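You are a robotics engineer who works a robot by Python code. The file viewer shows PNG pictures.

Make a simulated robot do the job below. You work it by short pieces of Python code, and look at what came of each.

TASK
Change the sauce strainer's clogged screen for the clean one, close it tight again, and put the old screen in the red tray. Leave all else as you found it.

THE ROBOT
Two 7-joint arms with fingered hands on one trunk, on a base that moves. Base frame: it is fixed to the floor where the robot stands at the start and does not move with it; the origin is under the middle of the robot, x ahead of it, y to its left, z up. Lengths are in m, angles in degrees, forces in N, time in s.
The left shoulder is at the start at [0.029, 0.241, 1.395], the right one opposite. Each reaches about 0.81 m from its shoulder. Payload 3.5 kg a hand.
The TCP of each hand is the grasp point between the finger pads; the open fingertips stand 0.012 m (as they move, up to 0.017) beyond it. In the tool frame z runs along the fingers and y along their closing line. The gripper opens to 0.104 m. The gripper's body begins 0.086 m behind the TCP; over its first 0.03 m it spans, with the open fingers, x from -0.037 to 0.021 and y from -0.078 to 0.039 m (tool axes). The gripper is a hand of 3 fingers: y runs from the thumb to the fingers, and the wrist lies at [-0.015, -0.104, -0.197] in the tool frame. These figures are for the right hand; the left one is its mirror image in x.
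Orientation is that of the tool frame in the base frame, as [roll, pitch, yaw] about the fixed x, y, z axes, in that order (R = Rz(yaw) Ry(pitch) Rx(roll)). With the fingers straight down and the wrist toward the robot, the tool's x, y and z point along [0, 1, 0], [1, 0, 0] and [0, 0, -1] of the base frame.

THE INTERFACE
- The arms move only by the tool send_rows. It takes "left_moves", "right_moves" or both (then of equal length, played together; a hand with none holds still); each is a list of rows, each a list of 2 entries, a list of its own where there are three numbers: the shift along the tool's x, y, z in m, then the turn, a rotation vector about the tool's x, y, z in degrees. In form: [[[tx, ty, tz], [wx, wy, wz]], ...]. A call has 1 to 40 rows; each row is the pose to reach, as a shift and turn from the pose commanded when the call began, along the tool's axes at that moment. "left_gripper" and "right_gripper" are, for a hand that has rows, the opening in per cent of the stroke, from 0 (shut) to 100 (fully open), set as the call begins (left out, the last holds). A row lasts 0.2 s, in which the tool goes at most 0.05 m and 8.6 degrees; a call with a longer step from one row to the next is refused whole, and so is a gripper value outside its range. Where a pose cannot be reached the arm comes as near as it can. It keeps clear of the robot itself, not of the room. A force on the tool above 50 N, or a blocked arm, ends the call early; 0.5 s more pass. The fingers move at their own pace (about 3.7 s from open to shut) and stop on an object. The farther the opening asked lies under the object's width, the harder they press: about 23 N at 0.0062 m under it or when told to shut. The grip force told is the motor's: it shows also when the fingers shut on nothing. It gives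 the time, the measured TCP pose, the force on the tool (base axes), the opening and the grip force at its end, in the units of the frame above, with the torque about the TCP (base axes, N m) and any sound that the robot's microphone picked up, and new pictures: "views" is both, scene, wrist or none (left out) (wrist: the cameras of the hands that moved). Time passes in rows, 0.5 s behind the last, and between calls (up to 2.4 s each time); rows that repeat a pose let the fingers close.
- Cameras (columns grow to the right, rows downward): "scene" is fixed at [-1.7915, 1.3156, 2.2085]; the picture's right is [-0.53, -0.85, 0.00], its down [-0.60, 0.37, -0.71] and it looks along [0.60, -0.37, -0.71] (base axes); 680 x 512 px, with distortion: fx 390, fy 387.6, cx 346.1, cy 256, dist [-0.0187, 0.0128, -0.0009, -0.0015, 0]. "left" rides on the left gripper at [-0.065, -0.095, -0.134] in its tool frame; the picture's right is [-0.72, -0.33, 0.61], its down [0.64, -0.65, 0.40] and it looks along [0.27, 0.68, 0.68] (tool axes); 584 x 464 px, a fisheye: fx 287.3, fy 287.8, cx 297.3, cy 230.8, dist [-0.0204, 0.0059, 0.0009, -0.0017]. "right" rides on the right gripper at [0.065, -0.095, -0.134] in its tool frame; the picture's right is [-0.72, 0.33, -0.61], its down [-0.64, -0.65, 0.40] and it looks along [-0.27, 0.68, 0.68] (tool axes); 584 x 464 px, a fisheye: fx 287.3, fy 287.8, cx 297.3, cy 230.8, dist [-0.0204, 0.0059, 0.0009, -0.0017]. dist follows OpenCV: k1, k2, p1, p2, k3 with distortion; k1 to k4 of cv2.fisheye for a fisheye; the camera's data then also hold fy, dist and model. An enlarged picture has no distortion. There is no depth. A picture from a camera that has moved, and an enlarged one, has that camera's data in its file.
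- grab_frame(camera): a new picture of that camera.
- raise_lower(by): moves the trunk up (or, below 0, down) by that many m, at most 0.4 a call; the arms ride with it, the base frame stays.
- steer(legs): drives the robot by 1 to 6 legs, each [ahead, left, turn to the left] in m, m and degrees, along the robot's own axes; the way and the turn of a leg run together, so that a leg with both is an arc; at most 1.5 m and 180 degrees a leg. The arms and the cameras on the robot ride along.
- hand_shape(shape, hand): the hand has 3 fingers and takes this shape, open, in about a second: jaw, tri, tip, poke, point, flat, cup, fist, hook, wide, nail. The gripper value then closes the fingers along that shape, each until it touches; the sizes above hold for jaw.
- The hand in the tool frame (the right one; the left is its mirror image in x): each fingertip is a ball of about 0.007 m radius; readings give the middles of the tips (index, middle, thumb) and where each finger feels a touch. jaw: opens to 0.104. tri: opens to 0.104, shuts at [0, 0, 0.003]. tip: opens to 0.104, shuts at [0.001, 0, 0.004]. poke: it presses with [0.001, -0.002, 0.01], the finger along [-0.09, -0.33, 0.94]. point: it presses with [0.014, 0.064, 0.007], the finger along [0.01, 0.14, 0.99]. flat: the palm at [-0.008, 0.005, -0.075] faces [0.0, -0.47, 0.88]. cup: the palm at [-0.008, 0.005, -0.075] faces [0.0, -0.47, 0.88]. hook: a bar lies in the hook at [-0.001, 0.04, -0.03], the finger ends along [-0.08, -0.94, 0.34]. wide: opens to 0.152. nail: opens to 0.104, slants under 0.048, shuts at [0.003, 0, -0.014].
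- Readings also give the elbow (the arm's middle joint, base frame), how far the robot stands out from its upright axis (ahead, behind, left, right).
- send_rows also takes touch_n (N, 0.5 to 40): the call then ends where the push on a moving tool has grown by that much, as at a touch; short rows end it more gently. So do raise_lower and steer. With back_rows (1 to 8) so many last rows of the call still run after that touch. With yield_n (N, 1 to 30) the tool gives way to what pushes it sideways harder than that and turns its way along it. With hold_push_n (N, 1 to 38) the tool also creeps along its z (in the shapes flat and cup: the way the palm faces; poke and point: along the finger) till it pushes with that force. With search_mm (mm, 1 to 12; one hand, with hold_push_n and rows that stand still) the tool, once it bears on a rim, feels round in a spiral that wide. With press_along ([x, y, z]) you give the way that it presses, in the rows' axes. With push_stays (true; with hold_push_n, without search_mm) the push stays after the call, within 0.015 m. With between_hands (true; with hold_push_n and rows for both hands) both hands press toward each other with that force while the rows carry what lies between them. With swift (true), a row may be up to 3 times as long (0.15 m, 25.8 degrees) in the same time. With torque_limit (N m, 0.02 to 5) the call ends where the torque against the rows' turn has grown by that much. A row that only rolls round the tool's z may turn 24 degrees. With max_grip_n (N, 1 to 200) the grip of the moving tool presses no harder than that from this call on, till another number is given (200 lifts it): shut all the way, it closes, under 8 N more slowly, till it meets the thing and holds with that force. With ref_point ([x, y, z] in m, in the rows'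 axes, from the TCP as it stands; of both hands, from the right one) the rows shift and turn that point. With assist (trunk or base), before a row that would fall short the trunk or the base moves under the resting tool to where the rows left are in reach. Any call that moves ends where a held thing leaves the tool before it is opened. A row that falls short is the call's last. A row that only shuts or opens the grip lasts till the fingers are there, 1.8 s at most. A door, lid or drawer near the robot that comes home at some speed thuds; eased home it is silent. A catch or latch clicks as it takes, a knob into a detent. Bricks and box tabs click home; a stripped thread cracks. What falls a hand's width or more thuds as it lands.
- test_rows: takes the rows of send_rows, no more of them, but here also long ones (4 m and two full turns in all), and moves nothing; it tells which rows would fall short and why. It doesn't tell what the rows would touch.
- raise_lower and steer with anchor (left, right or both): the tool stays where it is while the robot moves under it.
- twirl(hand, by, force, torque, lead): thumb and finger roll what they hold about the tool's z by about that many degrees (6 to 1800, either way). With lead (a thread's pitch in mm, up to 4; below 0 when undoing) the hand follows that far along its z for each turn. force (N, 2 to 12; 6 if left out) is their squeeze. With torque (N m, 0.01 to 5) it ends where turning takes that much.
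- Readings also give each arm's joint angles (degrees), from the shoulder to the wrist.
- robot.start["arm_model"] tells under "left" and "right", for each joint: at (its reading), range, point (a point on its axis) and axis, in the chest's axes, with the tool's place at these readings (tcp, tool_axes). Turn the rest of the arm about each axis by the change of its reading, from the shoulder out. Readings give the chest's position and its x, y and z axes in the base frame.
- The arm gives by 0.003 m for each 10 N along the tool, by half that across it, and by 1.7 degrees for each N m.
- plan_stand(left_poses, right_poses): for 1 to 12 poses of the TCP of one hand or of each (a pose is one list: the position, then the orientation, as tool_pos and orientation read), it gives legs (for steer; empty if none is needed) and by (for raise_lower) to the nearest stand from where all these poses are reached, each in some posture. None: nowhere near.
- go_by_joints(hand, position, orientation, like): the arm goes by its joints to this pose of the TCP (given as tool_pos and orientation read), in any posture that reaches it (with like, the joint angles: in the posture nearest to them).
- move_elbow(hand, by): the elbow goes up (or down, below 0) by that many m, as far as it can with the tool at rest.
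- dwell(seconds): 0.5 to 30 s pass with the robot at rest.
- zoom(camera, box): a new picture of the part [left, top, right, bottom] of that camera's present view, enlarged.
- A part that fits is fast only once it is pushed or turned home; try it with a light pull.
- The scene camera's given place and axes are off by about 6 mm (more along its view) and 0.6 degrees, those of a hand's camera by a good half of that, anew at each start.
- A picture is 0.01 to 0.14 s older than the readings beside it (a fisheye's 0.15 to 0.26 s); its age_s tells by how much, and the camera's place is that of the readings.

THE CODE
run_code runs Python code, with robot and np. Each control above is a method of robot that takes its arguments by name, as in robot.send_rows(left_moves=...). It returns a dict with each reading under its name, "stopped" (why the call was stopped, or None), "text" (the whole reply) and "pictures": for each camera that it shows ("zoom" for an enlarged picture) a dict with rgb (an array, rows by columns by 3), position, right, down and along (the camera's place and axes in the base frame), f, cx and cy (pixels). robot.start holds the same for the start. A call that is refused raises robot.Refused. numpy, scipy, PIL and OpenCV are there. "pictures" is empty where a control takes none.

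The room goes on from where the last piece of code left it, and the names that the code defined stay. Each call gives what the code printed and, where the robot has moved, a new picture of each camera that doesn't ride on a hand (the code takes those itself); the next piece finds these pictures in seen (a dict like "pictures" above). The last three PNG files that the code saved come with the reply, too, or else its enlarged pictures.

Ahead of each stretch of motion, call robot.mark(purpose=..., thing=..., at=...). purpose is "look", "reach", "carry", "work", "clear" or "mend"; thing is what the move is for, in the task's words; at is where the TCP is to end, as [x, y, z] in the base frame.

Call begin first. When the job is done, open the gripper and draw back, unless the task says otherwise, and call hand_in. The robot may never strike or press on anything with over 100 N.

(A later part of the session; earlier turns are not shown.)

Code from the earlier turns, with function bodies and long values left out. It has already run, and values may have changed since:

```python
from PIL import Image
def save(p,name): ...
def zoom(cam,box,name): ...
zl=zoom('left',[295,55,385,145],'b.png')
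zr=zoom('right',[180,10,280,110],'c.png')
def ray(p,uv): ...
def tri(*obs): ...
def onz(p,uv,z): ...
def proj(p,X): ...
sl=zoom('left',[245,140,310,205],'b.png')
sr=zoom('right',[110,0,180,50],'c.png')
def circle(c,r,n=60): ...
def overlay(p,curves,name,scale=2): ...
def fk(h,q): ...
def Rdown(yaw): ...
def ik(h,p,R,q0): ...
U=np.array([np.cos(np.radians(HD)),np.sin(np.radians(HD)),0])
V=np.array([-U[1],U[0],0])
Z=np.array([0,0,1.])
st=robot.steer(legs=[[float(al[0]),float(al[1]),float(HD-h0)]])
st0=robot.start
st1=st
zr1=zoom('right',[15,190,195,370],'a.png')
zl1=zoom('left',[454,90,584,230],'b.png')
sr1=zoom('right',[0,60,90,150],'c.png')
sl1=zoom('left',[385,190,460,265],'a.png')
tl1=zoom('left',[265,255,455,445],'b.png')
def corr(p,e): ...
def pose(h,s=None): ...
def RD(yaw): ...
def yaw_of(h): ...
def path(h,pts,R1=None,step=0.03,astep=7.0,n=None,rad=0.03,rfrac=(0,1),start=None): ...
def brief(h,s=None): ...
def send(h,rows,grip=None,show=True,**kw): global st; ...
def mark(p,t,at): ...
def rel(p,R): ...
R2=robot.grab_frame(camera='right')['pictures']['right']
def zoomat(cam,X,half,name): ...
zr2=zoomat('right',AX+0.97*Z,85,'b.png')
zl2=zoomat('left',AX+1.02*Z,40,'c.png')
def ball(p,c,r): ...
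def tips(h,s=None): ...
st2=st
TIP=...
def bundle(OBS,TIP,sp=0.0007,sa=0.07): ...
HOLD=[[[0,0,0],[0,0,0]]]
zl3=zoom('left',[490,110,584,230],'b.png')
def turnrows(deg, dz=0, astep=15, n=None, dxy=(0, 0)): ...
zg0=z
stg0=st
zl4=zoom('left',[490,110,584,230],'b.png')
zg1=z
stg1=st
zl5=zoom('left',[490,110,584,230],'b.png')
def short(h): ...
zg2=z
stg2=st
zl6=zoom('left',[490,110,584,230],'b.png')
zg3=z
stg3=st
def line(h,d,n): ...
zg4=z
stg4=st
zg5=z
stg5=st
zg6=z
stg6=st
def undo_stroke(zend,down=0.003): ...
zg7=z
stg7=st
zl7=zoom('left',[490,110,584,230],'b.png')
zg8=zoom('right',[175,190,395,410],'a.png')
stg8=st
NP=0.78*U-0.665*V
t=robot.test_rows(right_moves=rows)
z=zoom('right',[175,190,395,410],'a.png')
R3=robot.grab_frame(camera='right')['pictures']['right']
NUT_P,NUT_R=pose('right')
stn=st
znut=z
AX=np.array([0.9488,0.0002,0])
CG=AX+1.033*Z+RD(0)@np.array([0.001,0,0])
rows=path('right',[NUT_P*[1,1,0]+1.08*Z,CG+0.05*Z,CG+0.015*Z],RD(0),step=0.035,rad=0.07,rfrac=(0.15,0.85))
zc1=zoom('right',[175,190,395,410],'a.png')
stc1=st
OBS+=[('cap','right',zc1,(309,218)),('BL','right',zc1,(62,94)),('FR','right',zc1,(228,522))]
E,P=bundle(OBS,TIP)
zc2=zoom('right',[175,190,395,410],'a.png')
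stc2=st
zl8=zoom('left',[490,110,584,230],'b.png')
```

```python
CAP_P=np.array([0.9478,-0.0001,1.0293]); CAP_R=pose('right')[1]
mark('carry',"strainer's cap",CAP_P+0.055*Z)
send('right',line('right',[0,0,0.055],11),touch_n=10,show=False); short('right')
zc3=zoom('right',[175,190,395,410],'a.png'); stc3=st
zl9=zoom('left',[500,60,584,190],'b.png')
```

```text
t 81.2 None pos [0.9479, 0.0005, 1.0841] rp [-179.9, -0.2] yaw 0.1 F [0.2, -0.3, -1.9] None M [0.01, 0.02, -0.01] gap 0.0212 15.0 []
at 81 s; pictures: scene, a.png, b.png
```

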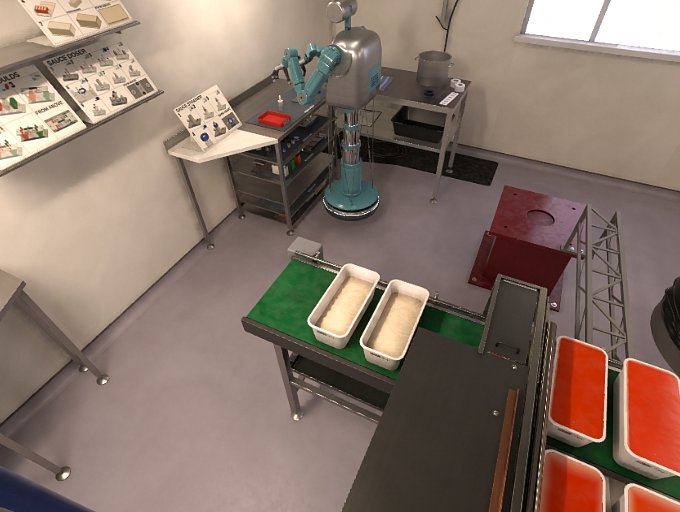

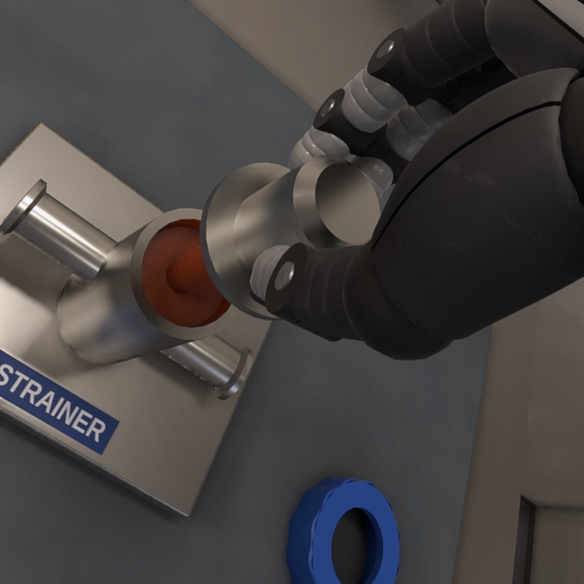

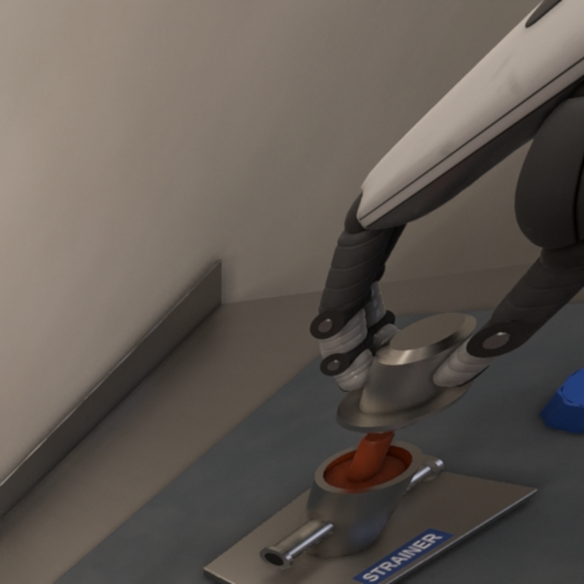

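```python
WAIT=0.85*U-0.70*V+1.095*Z
AXV=np.array([0.9477,0.0,0])
for yl in (-20,-30,-45):
    SG=AXV+1.026*Z-RD(yl)@np.array([0.002,0,0])
    rl=path('left',[SG+0.10*Z,SG+0.035*Z],RD(yl),n=14,rad=0.06,rfrac=(0,0.85))
    rr=path('right',[WAIT],RD(20),n=9); rr+= [rr[-1]]*5
    print(yl,robot.test_rows(left_moves=rl,right_moves=rr)['text'])
    C=np.array(st['chest axes']).T; cp=np.array(st['chest position'])
    for dz in (0,0.1):
        q,e=ik('left',C.T@(SG+dz*Z-cp),C.T@RD(yl),np.array(st['left_joint angles'])); print(q.round(),round(e,3))
zoom('scene',[270,60,330,115],'a.png');
```

```text
-20 every row is in reach
left fingertips at the last pose, as now bent (base frame): [[1.007, 0.004, 1.058], [1.004, 0.021, 1.057], [0.891, -0.013, 1.059]]
right fingertips at the last pose, as now bent (base frame): [[1.096, -0.136, 1.093], [1.109, -0.147, 1.093], [1.078, -0.169, 1.094]]
[ 41. -19. -50.  63.  -1. -71.  35.] 0.0
[ 53. -16. -54.  73.  10. -86.  39.] 0.001
-30 every row is in reach
left fingertips at the last pose, as now bent (base frame): [[1.007, -0.006, 1.058], [1.007, 0.011, 1.057], [0.89, -0.003, 1.059]]
right fingertips at the last pose, as now bent (base frame): [[1.096, -0.136, 1.093], [1.109, -0.147, 1.093], [1.078, -0.169, 1.094]]
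[ 39. -19. -43.  64.   2. -68.  19.] 0.0
[ 46. -21. -41.  74.   5. -84.  19.] 0.0
-45 every row is in reach
left fingertips at the last pose, as now bent (base frame): [[1.003, -0.021, 1.058], [1.008, -0.004, 1.057], [0.891, 0.012, 1.059]]
right fingertips at the last pose, as now bent (base frame): [[1.096, -0.136, 1.093], [1.109, -0.147, 1.093], [1.078, -0.169, 1.094]]
[ 38. -20. -37.  63.  11. -66.  -3.] 0.0
[ 45. -21. -36.  73.  13. -82.   0.] 0.0
at 81 s; pictures: scene, a.png
```

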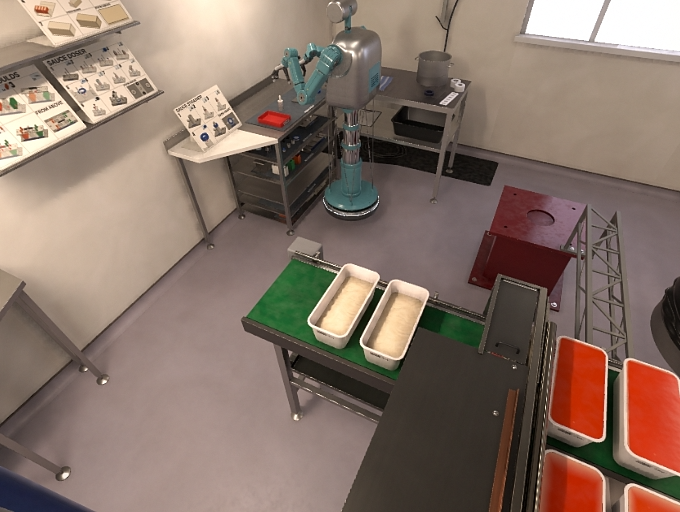

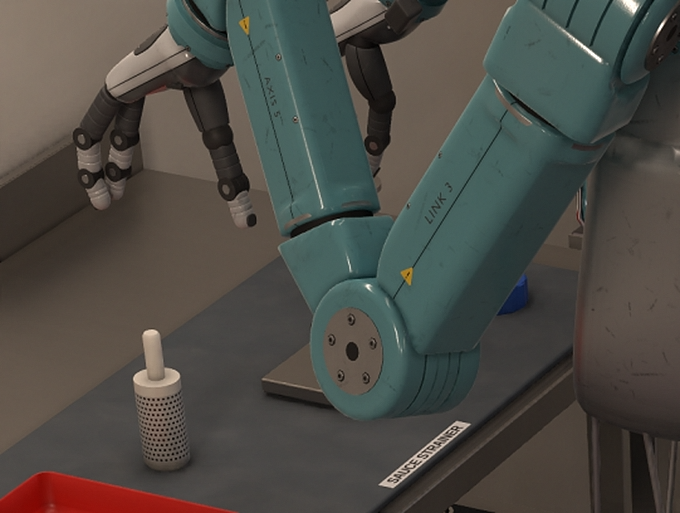

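```python
cs=[circle(AXV+z*Z,r) for z,r in ((1.004,0.0235),(1.004,0.0195),(0.997,0.007),(1.033,0.005),(1.031,0.007))]
overlay(corr(zc3,E['right']),cs,'a.png',3); Image.open('a.png').crop((150,450,1050,1200)).save('a.png')
overlay(corr(zl9,E['left']),cs,'b.png',3); Image.open('b.png').crop((700,900,1600,1700)).save('b.png')
```

```text
at 81 s; pictures: a.png, b.png
```

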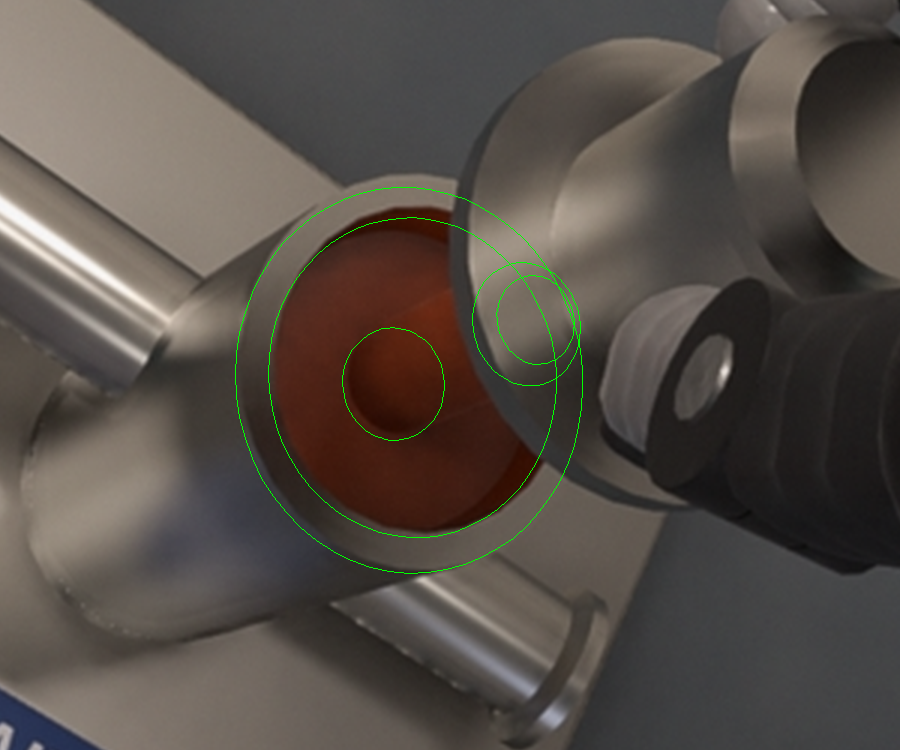

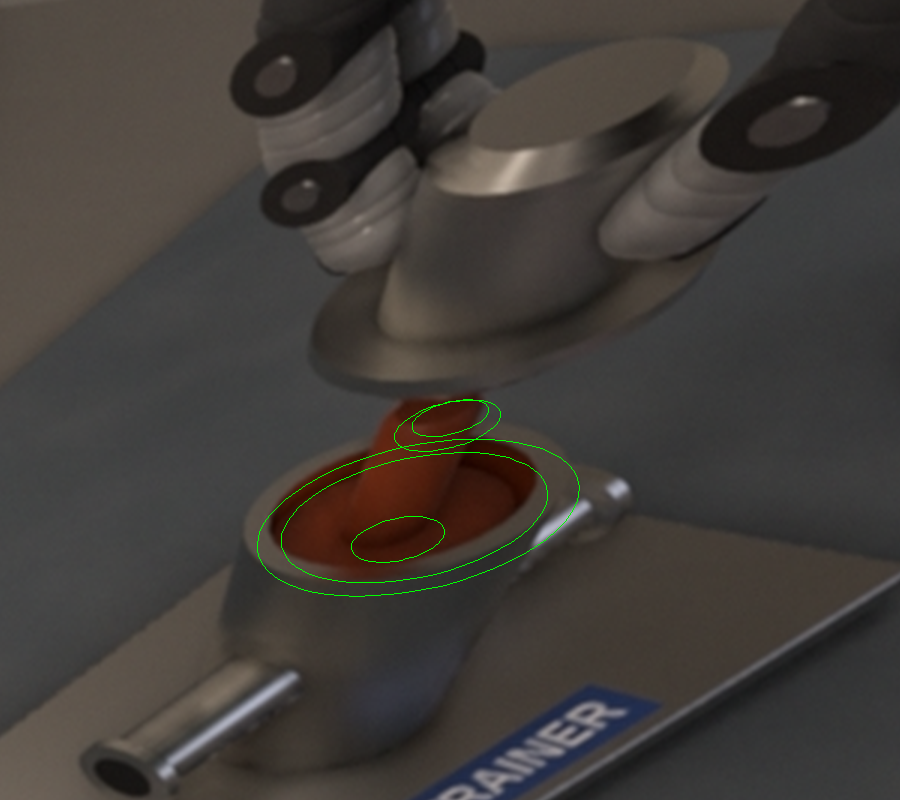

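```python
YL=-30
SG=AXV+1.027*Z-RD(YL)@np.array([0.002,0,0])
rl=path('left',[SG+0.10*Z,SG+0.030*Z],RD(YL),n=16,rad=0.06,rfrac=(0,0.85))
rr=path('right',[WAIT],RD(20),n=10); rr+= [rr[-1]]*6
CAP_BACK=rr[-1]
mark('reach',"clogged screen",SG)
st=robot.send_rows(left_moves=rl,right_moves=rr,left_gripper=38); short('left'); short('right')
zs1=zoom('left',[205,195,425,415],'a.png'); sts1=st
zs1r=zoomat('right',AXV+1.02*Z,55,'b.png')
overlay(corr(zs1,E['left']),[circle(AXV+z*Z,r) for z,r in ((1.006,0.0235),(1.006,0.0195),(0.999,0.007),(1.035,0.005),(1.033,0.007))]+[ball(corr(zs1,E['left']),t,0.007) for t in tips('left')],'a.png',2)
```

```text
t 84.9 None pos [0.9485, 0.0001, 1.0558] rp [180.0, 0.1] yaw -29.8 F [-0.3, 0.4, 0.5] None M [0.01, 0.02, 0.0] gap 0.0401 0.1 []
t 84.9 None pos [1.0909, -0.1531, 1.0956] rp [179.9, 0.1] yaw 19.5 F [0.3, 0.6, -1.1] None M [0.06, 0.02, 0.02] gap 0.0212 15.1 []
at 85 s; pictures: scene, b.png, a.png
```

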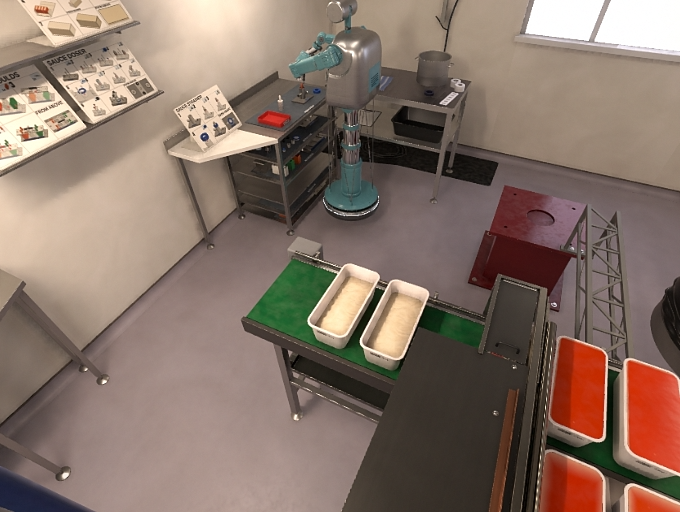

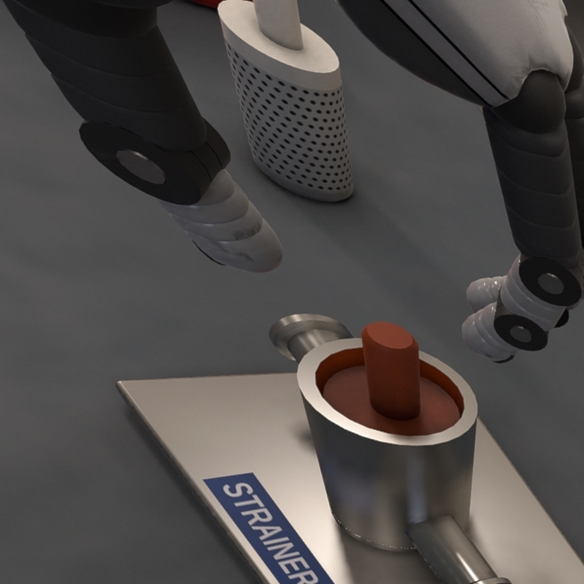

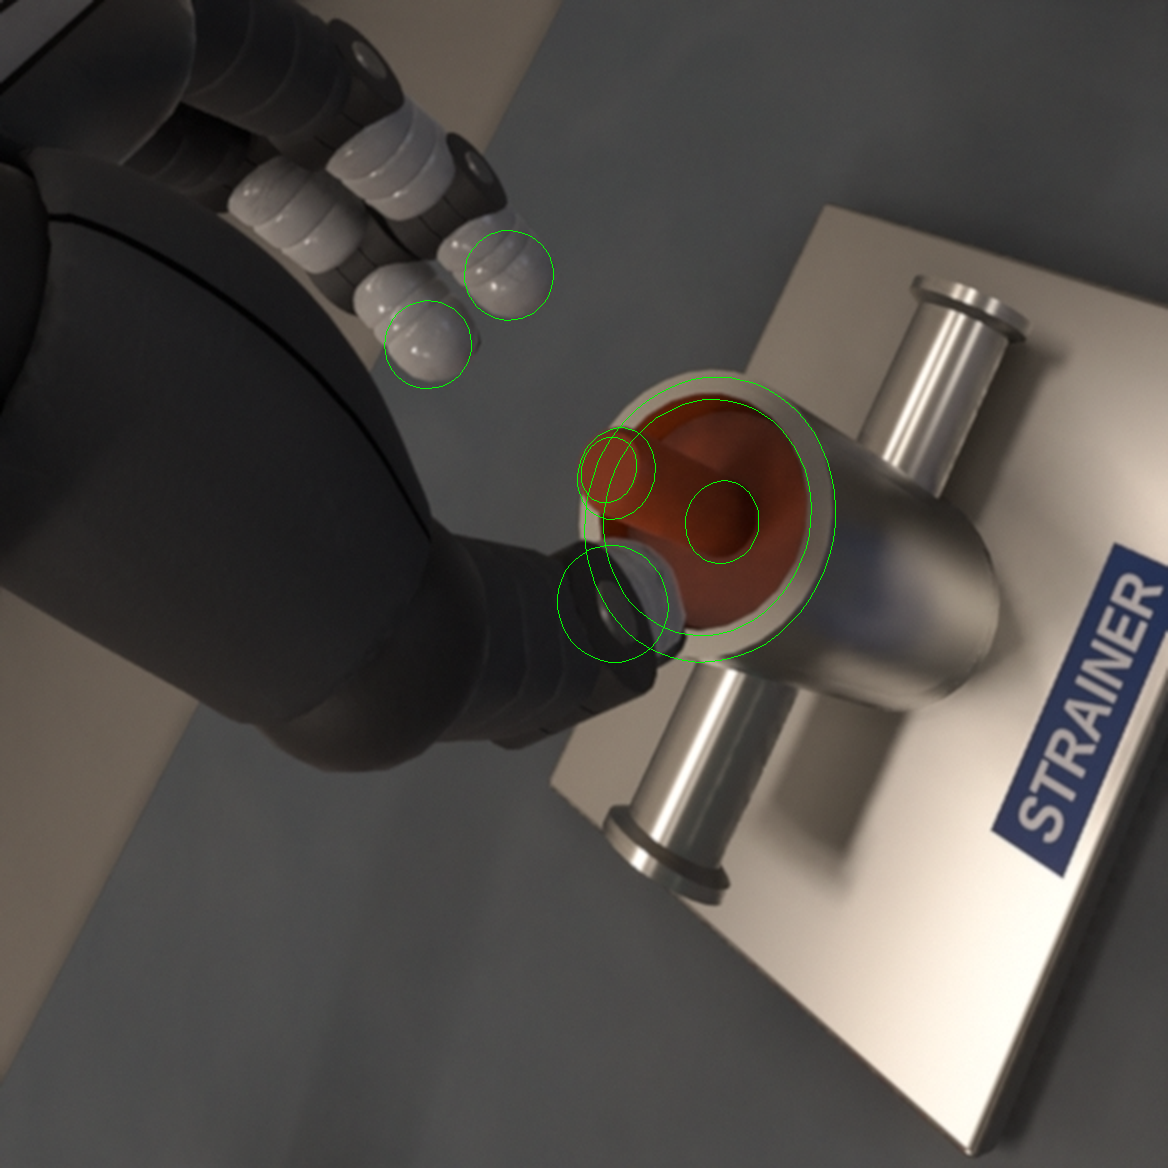

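```python
OBS+=[('old','left',zs1,(303,234.5)),('old','right',zs1r,(388,335)),('FL','left',zs1,(486,575)),('BL','left',zs1,(275,391)),('BR','left',zs1,(413,102)),('BR','right',zr1,(570,239)),('FL','right',zs1r,(117,382))]
TIP+=[('left',zs1,(255,137),tips('left',sts1)[0],0.0008),('left',zs1,(215,169),tips('left',sts1)[1],0.0008)]
E,P=bundle(OBS,TIP)
p,R=pose('left'); print('stem in tool',R.T@(P['old']-p), 'cam in tool',R.T@(zs1['position']-p))
```

```text
left [-0.5895 -0.779   4.5493] [ 0.4278 -0.311  -0.2326]
right [-0.2917  0.4886  0.4832] [-0.0923 -0.0318 -0.1973]
BL [0.9516 0.0943 0.9233] [0.0009 0.0006 0.0012]
BR [ 1.0349 -0.0383  0.9245] [0.0023 0.0008 0.004 ]
FL [0.8612 0.0371 0.9221] [0.0008 0.0006 0.0011]
FR [ 0.9446 -0.0961  0.9226] [0.001  0.0007 0.0012]
cap [ 0.9473 -0.0002  1.0448] [0.0008 0.0006 0.001 ]
old [0.9483 0.0012 1.0312] [0.0009 0.0009 0.0013]
scr [0.8819 0.2175 0.9789] [0.0009 0.0007 0.0013]
stem [0.8818 0.2175 1.015 ] [0.0009 0.0007 0.0012]
[0.2 1.2 0.9 0.9 1.3 0.6 1.2 1.7 0.6 0.7 0.6 0.5 0.6 0.2 0.5 0.9 0.3 0.8
 1.  1.  0.3 0.6 0.2 0.3 0.4 1.2 0.3 0.2 0.2 0.3 0.7 0.8 0.2 0.2 0.  0.
 0.4 0.9 0.9 0.5 0.6 1.1 1.1 0.6 0.9]
[[ 0.2 -0.2  0.1]
 [-0.5 -0.  -0.2]
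 [ 0.9  0.5  0.1]
 [ 0.5  0.2 -0.3]
 [-0.5 -0.4  0.5]
 [-0.2 -0.1 -0.1]
 [-0.7 -0.3 -0.4]
 [ 0.3  0.3  0.4]]
stem in tool [ 0.0011 -0.0002  0.0246] cam in tool [-0.0651 -0.0966 -0.1364]
at 85 s; pictures: none, as the robot has not moved
```

```python
print(np.array([p['position'] for p in (zl1,zl2,zl3,zl4,zl5,zl6,zl7,zl8,zl9)]).std(0), np.array([s['left_tool_pos'] for s in (st1,st2,stg0,stg1,stg2,stg3,stg4,stg5,stg6,stg7,stg8,stn,stc1,stc3)]).std(0))
ms=[]
for p,s in ((zr,st0),(zr1,st1),(zr2,st2),(zg0,stg0),(zg1,stg1),(zg2,stg2),(zg3,stg3),(zg4,stg4),(zg5,stg5),(zg6,stg6),(zg7,stg7),(zg8,stg8),(znut,stn),(zc1,stc1),(zc2,stc2),(zc3,stc3)):
    pp,RR=pose('right',s); ms.append(RR.T@(p['position']-pp))
print(np.mean(ms,0),np.std(ms,0))
MOUNT={'right':np.array([0.065,-0.0953,-0.134]),'left':np.array([-0.065,-0.0953,-0.134])}
def fixp(h,p,s):
    pp,RR=pose(h,s); q=dict(p); q['position']=0.5*(p['position']+pp+RR@MOUNT[h]); q['tool']=(q['position']-RR@MOUNT[h],RR); return q
ST={id(zl):st0,id(zr):st0,id(sl):st0,id(sr):st0,id(zr1):st1,id(zl1):st1,id(sr1):st1,id(sl1):st1,id(zr2):st2,id(R2):st2,id(zc1):stc1,id(zs1):sts1,id(zs1r):sts1,id(tipz_left):st2,id(tipz_right):st2}
OBS2=[(n,h,fixp(h,p,ST[id(p)]),uv) for n,h,p,uv in OBS]
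TIP2=[]
for h,p,uv,X,sg in TIP:
    s=ST[id(p)]; q=fixp(h,p,s); TIP2.append((h,q,uv,X-pose(h,s)[0]+q['tool'][0],sg))
E,P=bundle(OBS2,TIP2,sp=0.0006)
q=fixp('left',zs1,sts1); print('stem in tool',q['tool'][1].T@(P['old']-q['tool'][0]),q['tool'][0])
```

```text
[0.0009 0.0002 0.0005] [0.0007 0.0003 0.0004]
[ 0.0653 -0.0953 -0.1336] [0.0007 0.001  0.0008]
left [-1.3835 -1.1323  4.1776] [ 0.4156 -0.3308 -0.2477]
right [-0.1303  0.7708  0.5098] [-0.0288 -0.0114 -0.184 ]
BL [0.9521 0.0945 0.9238] [0.0008 0.0006 0.0012]
BR [ 1.0361 -0.0378  0.9237] [0.0022 0.0008 0.0039]
FL [0.8618 0.0372 0.9225] [0.0008 0.0006 0.001 ]
FR [ 0.9452 -0.0959  0.9231] [0.0009 0.0007 0.0012]
cap [ 0.9478 -0.0001  1.0452] [0.0008 0.0005 0.0009]
old [0.9487 0.0014 1.0316] [0.0008 0.0008 0.0013]
scr [0.8823 0.2177 0.9794] [0.0009 0.0007 0.0012]
stem [0.8822 0.2177 1.0155] [0.0009 0.0007 0.0012]
[0.1 1.3 1.  1.1 1.2 0.7 1.2 1.8 0.6 0.7 0.7 0.5 0.6 0.1 0.5 0.8 0.4 0.9
 0.9 1.1 0.3 0.7 0.2 0.5 0.7 1.1 0.3 0.2 0.1 0.2 0.7 0.8 0.4 0.4 0.2 0.2
 0.5 1.1 0.8 0.7 0.7 1.2 1.2 0.6 1.4]
[[ 0.1 -0.2 -0. ]
 [-0.3 -0.1 -0.1]
 [ 0.2  0.5 -0.1]
 [ 0.8  0.3 -0.2]
 [ 0.  -0.4  0.5]
 [-0.2  0.1 -0.1]
 [-0.8 -0.3 -0.2]
 [ 0.2  0.1  0.2]]
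stem in tool [0.0014 0.0009 0.0254] [0.9479 0.     1.057 ]
at 85 s; pictures: none, as the robot has not moved
```

```python
def tline(d,n):
    w=np.ones(n)
    if n>2: w[0]=w[-1]=0.5
    return [[[float(v) for v in np.array(d)*k],[0,0,0]] for k in np.cumsum(w)/w.sum()]
mark('reach',"clogged screen",[0.9487,-0.0005,1.025])
send('left',tline([-0.0007,0.0008,0.032],4),grip=28,show=False); short('left')
send('left',HOLD,grip=0,max_grip_n=12)
zs2=zoom('left',[205,195,425,415],'a.png'); sts2=st
zs2r=zoomat('right',AXV+1.02*Z,55,'b.png')
zoom('scene',[286,77,318,109],'c.png');
```

```text
t 86.2 None pos [0.9492, -0.001, 1.0258] rp [180.0, 0.1] yaw -29.8 F [-0.2, -0.6, 0.3] None M [0.02, -0.05, -0.01] gap 0.028 0.1 []
t 88.0 stopped None
   left_tool_pos: [0.9491, -0.0011, 1.0261]
   left_orientation: [180.0, 0.1, 91.7]
   left_contact_force: [0.4, 0.2, 1.2]
   left_mean force: [0.04, 0.04, 0.07]
   left_moment: [0.06, 0.02, 0.01]
   left_finger_gap: 0.0026
   left_grip_force: 8.5
   left_shape: jaw
   left_fingertips: [[-0.0073, 0.0081, 0.0036], [0.0117, 0.0087, 0.0053], [-0.0007, -0.0119, 0.0032]]
   left_touch: [[-0.0022, 0.0041, 0.0047], [0.0073, 0.0042, 0.0049], [0.0003, -0.0064, 0.0026]]
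   left_joint angles: [64.1, -7.5, -86.1, 63.9, 34.4, -58.5, 50.9]
   left_elbow: [0.6149, 0.1674, 1.2612]
   left joints allow a turn about the tool's z of: [60.0, -40.0]
at 88 s; pictures: scene, a.png, b.png, c.png
```

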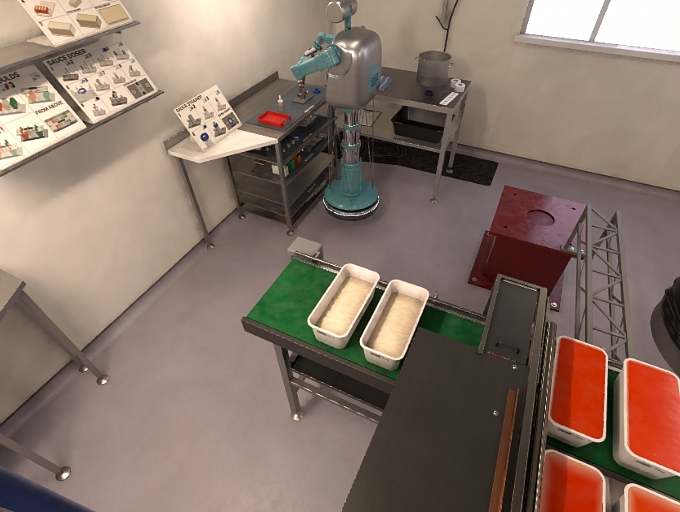

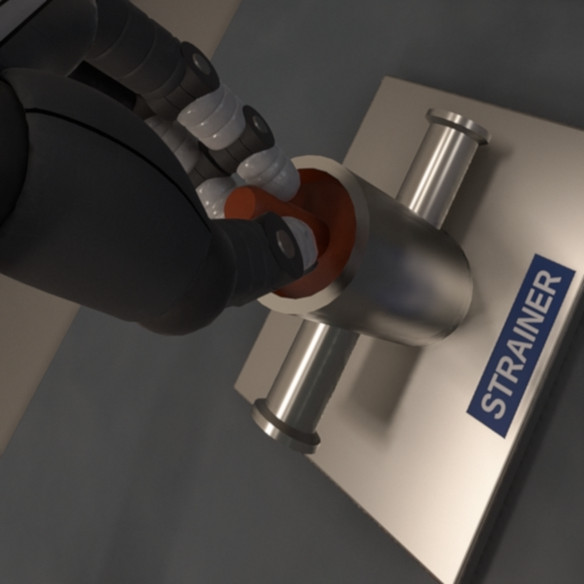

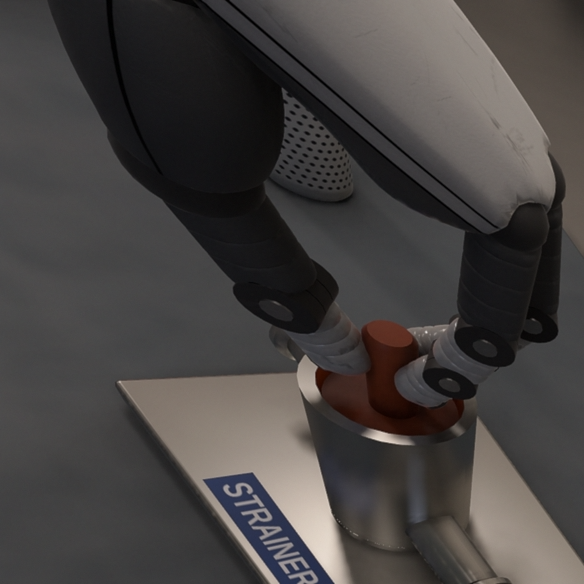

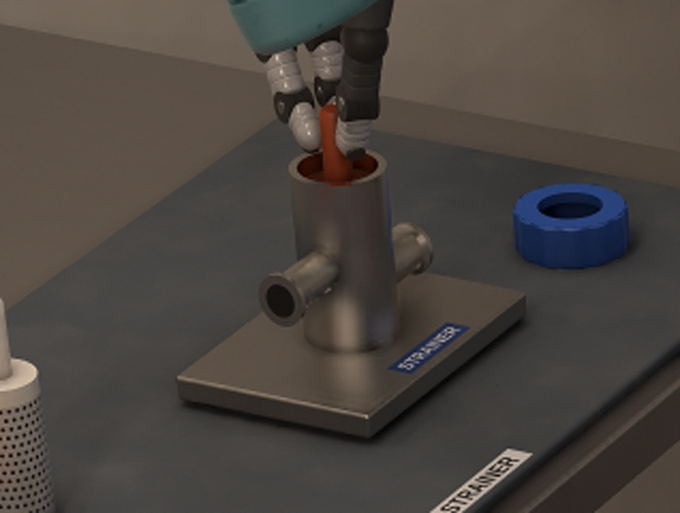

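```python
OLD_P=fixp('left',zs2,sts2)['tool'][0]; print(OLD_P)
mark('carry',"clogged screen",OLD_P+0.098*Z)
rows=line('left',[0,0,0.098],20)
print(robot.test_rows(left_moves=rows)['text'])
send('left',rows,touch_n=8,show=True)
zs3=zoom('left',[205,195,425,415],'a.png'); sts3=st
zs3r=zoomat('right',AXV+1.05*Z,75,'b.png')
zs3s=zoom('scene',[284,70,320,106],'c.png');
```

```text
[ 0.9495 -0.0011  1.0255]
every row is in reach
left fingertips at the last pose, as now bent (base frame): [[0.958, -0.009, 1.119], [0.957, 0.009, 1.118], [0.937, -0.004, 1.12]]
t 92.5 stopped None
   left_tool_pos: [0.9489, -0.0023, 1.1242]
   left_orientation: [180.0, 0.1, 91.7]
   left_contact_force: [0.5, 0.2, -0.9]
   left_moment: [0.04, 0.0, -0.01]
   left_finger_gap: 0.0032
   left_grip_force: 12.4
   left_shape: jaw
   left_fingertips: [[-0.0057, 0.0077, 0.0036], [0.0108, 0.0073, 0.005], [-0.0007, -0.0119, 0.0032]]
   left_touch: [[-0.0027, 0.0049, 0.0041], [0.0064, 0.0038, 0.0038], [0.0013, -0.0071, 0.0034]]
   left_joint angles: [77.3, -5.3, -86.3, 73.3, 46.0, -66.8, 54.0]
   left_elbow: [0.6365, 0.1914, 1.3218]
   left joints allow a turn about the tool's z of: [70.0, -50.0]
at 92 s; pictures: scene, a.png, b.png, c.png
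```

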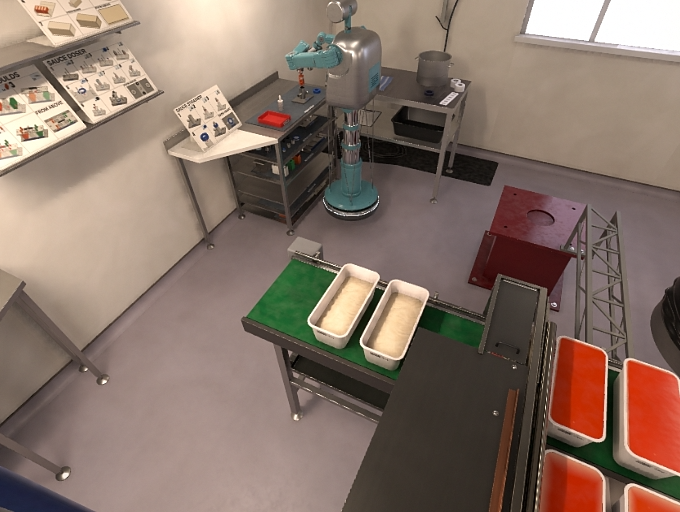

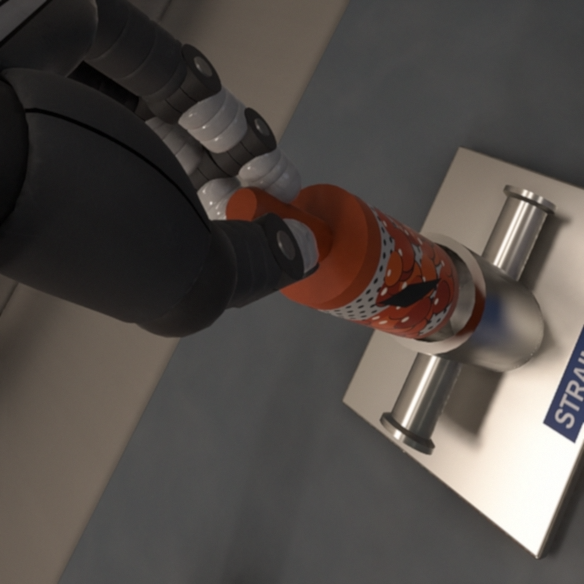

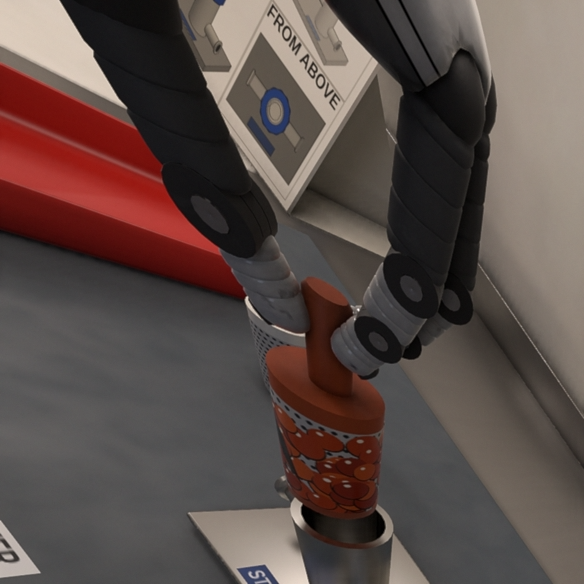

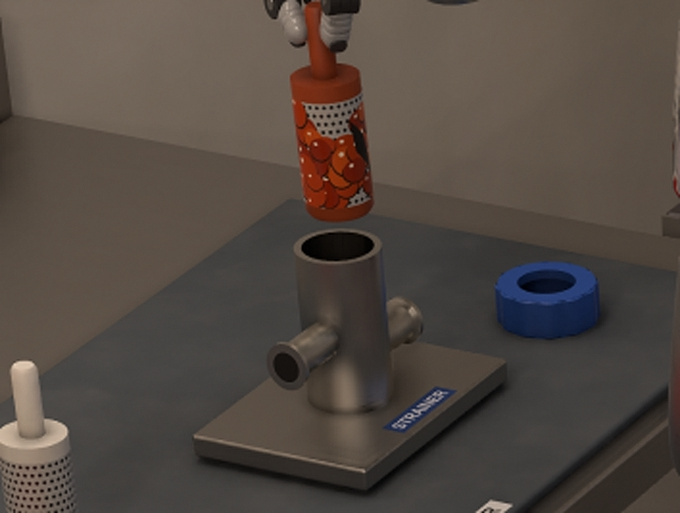

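```python
cs=[onz(corr(tl1,E['left']),uv,0.94) for uv in ((207,24),(180,434))]; TC=np.mean(cs,0)*[1,1,0]; print(TC,TC@U,TC@V)
mark('carry',"clogged screen",TC+1.012*Z)
rows=path('left',[TC+1.13*Z,TC+1.026*Z],step=0.035,rad=0.06)
t=robot.test_rows(left_moves=rows); print(len(rows),t['text'])
assert 'every row' in t['text']
send('left',rows,show=False); short('left')
send('left',line('left',[0,0,-0.022],11),touch_n=2,show=False); short('left')
zs4=zoom('left',[205,195,425,415],'a.png'); sts4=st
zoom('scene',[250,88,298,134],'b.png');
zm=zoomat('right',AXV+1.0*Z,45,'c.png')
```

```text
[0.7326 0.3453 0.    ] 0.8051112687970917 -0.08837052437535618
18 every row is in reach
left fingertips at the last pose, as now bent (base frame): [[0.742, 0.34, 1.021], [0.74, 0.357, 1.02], [0.722, 0.344, 1.022]]
t 96.3 None pos [0.7333, 0.3458, 1.0248] rp [180.0, 0.2] yaw -29.8 F [0.2, 0.5, -0.5] None M [-0.02, -0.02, 0.0] gap 0.0039 12.1 []
t 98.8 stopped in row 10 (left hand): the force on the tool changed by as much as was asked; the commanded pose now lies on the row's line, as far along as the tool got pos [0.7336, 0.3451, 1.0108] rp [180.0, 0.1] yaw -29.8 F [-0.1, -0.2, -0.5] None M [0.0, 0.01, 0.0] gap 0.004 12.1 ["stopped in row 10 (left hand): the force on the tool changed by as much as was asked; the commanded pose now lies on the row's line, as far along as the tool got"]
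at 99 s; pictures: scene, a.png, b.png, c.png
```

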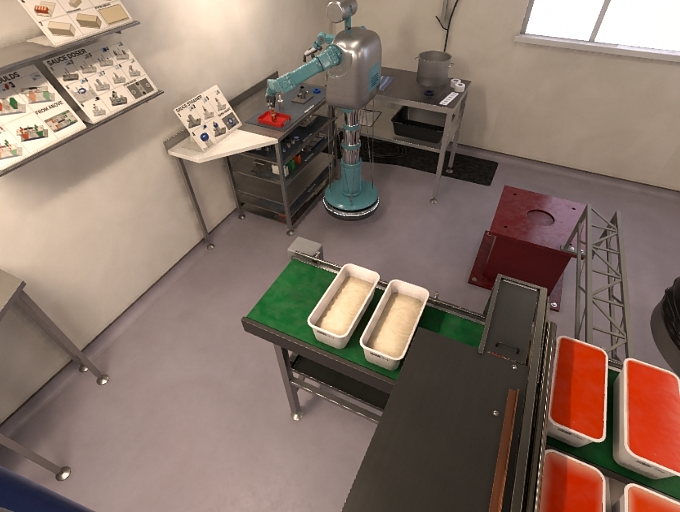

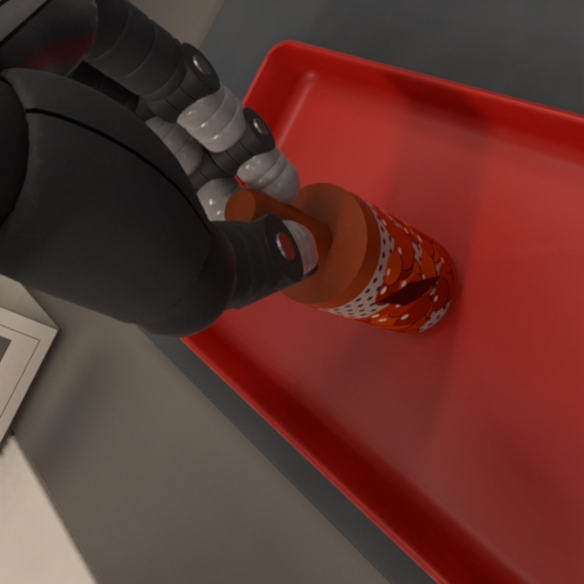

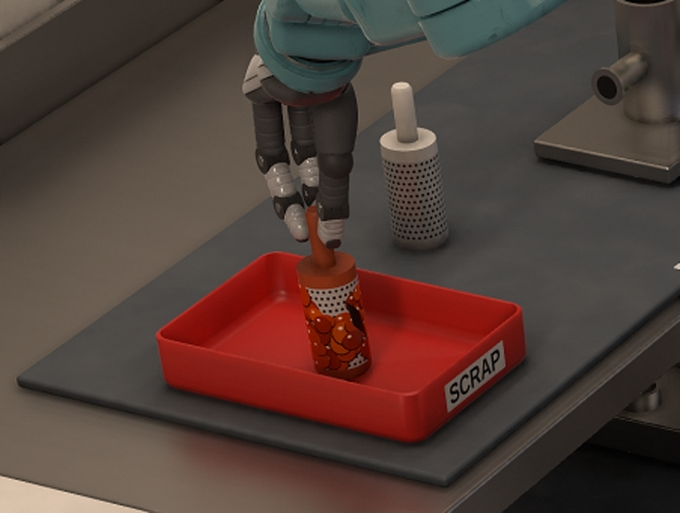

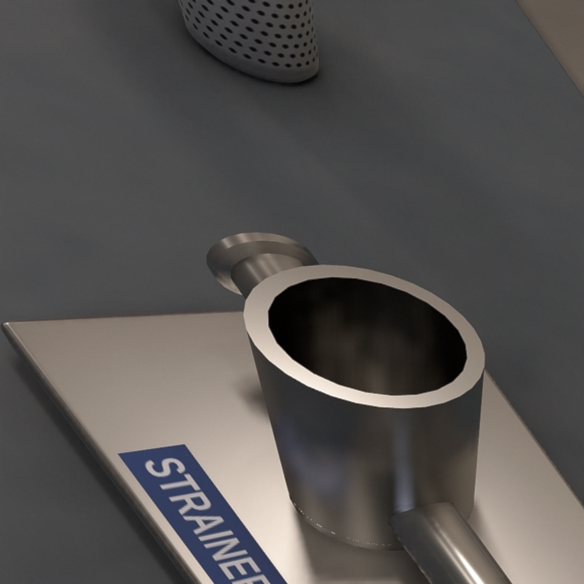

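```python
p,R=pose('left')
mark('clear',"clogged screen",p+0.04*Z)
send('left',HOLD,grip=38,show=False); short('left')
NG=P['stem']+[0.0003,-0.0022,-0.006]
mark('reach',"clean screen",NG)
rows=path('left',[p*[1,1,0]+1.07*Z,NG*[1,1,0]+1.07*Z,NG+0.032*Z],step=0.03,rad=0.04)
send('left',rows,show=False); short('left')
zn1=zoom('left',[205,195,425,415],'a.png'); stn1=st
q=corr(fixp('left',zn1,st),E['left']); X=P['stem']
overlay(q,[circle(X+[0,0,dz],r) for dz,r in ((0,0.005),(-0.002,0.007),(-0.036,0.007),(-0.036,0.0185),(-0.105,0.0185))],'a.png')
zoom('scene',[250,88,298,134],'b.png');
znr=zoomat('right',X-0.03*Z,40,'c.png')
```

```text
t 100.3 None pos [0.7337, 0.3452, 1.0106] rp [180.0, 0.1] yaw -29.8 F [0.0, -0.4, -1.0] [-0.06, -0.04, 0.3] M [0.03, 0.04, 0.01] gap 0.0389 0.2 []
t 103.1 None pos [0.882, 0.2159, 1.0401] rp [180.0, 0.1] yaw -29.8 F [0.3, 0.1, 0.1] None M [0.0, -0.03, 0.04] gap 0.039 0.0 []
at 103 s; pictures: scene, a.png, b.png, c.png
```

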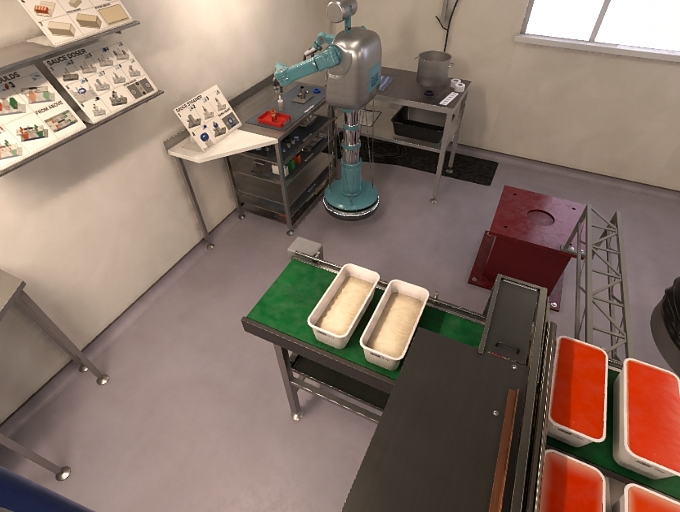

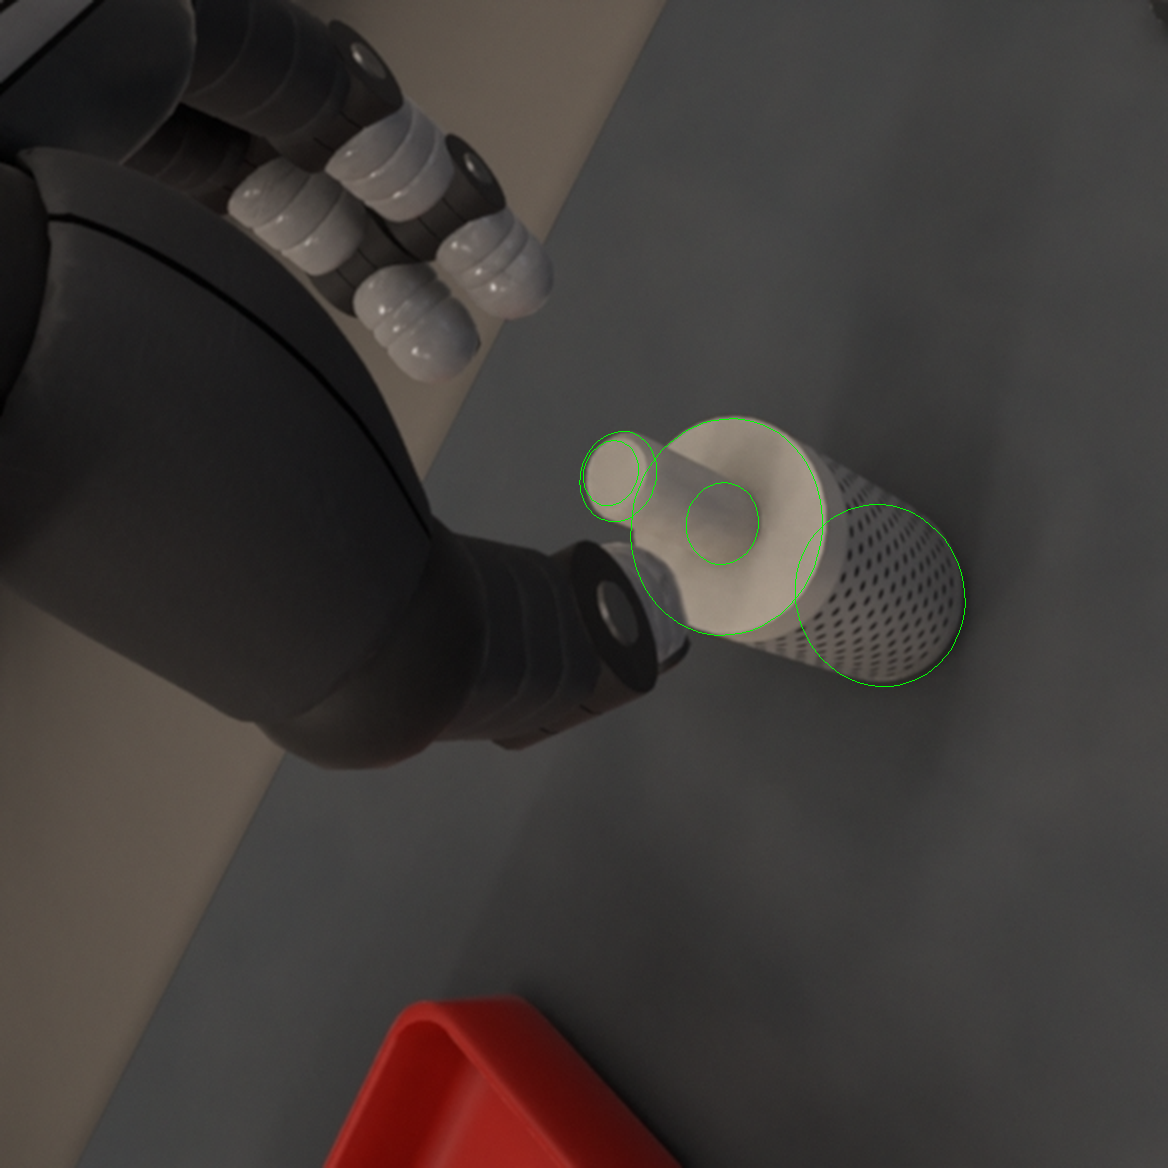

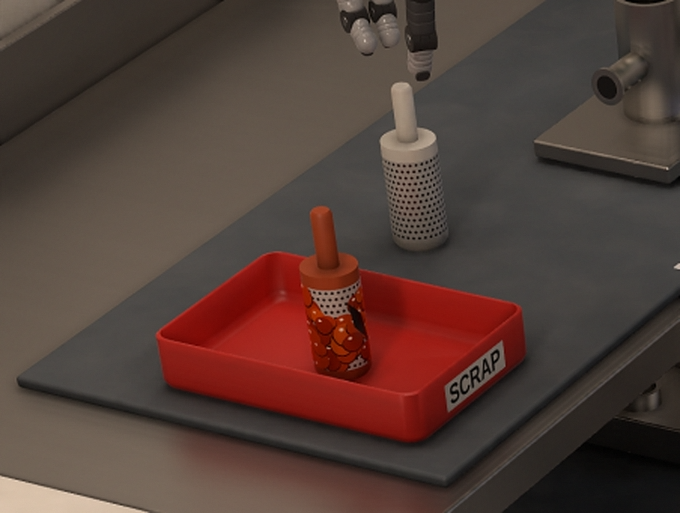

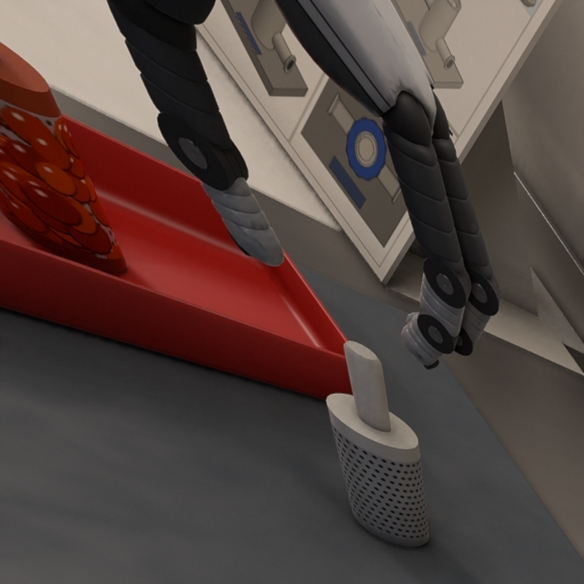

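```python
tp,tR=q['tool']; s_t=tR.T@(X-tp); print(s_t)
d=s_t-np.array([0.0021,-0.0005,-0.0062]); print(d)
send('left',tline(d,4),grip=26,show=False); short('left')
send('left',HOLD*2,grip=0,max_grip_n=12)
zn2=zoom('left',[205,195,425,415],'a.png'); stn2_=st
zoom('scene',[250,88,298,134],'b.png');
znr2=zoomat('right',X-0.03*Z,40,'c.png')
```

```text
[0.0017 0.0004 0.025 ]
[-0.0004  0.0009  0.0312]
t 104.4 None pos [0.8845, 0.2163, 1.0082] rp [180.0, 0.1] yaw -29.8 F [-0.6, 0.4, 0.2] None M [-0.01, 0.0, -0.02] gap 0.0264 0.1 []
t 106.2 stopped None
   left_tool_pos: [0.8844, 0.216, 1.0084]
   left_orientation: [180.0, 0.1, 91.7]
   left_contact_force: [0.1, 0.1, 1.1]
   left_mean force: [0.02, -0.01, -0.08]
   left_moment: [0.01, 0.02, 0.01]
   left_finger_gap: 0.0028
   left_grip_force: 9.0
   left_shape: jaw
   left_fingertips: [[-0.006, 0.0026, 0.0041], [0.0112, 0.0104, 0.0043], [0.0002, -0.0112, 0.0029]]
   left_touch: [[-0.0025, 0.0023, 0.0034], [0.0077, 0.0064, 0.0033], [0.0019, -0.0058, 0.003]]
   left_joint angles: [65.7, 25.6, -86.5, 79.5, 47.5, -46.0, 35.6]
   left_elbow: [0.5216, 0.311, 1.2714]
   left joints allow a turn about the tool's z of: [60.0, -100.0]
at 106 s; pictures: scene, a.png, b.png, c.png
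```

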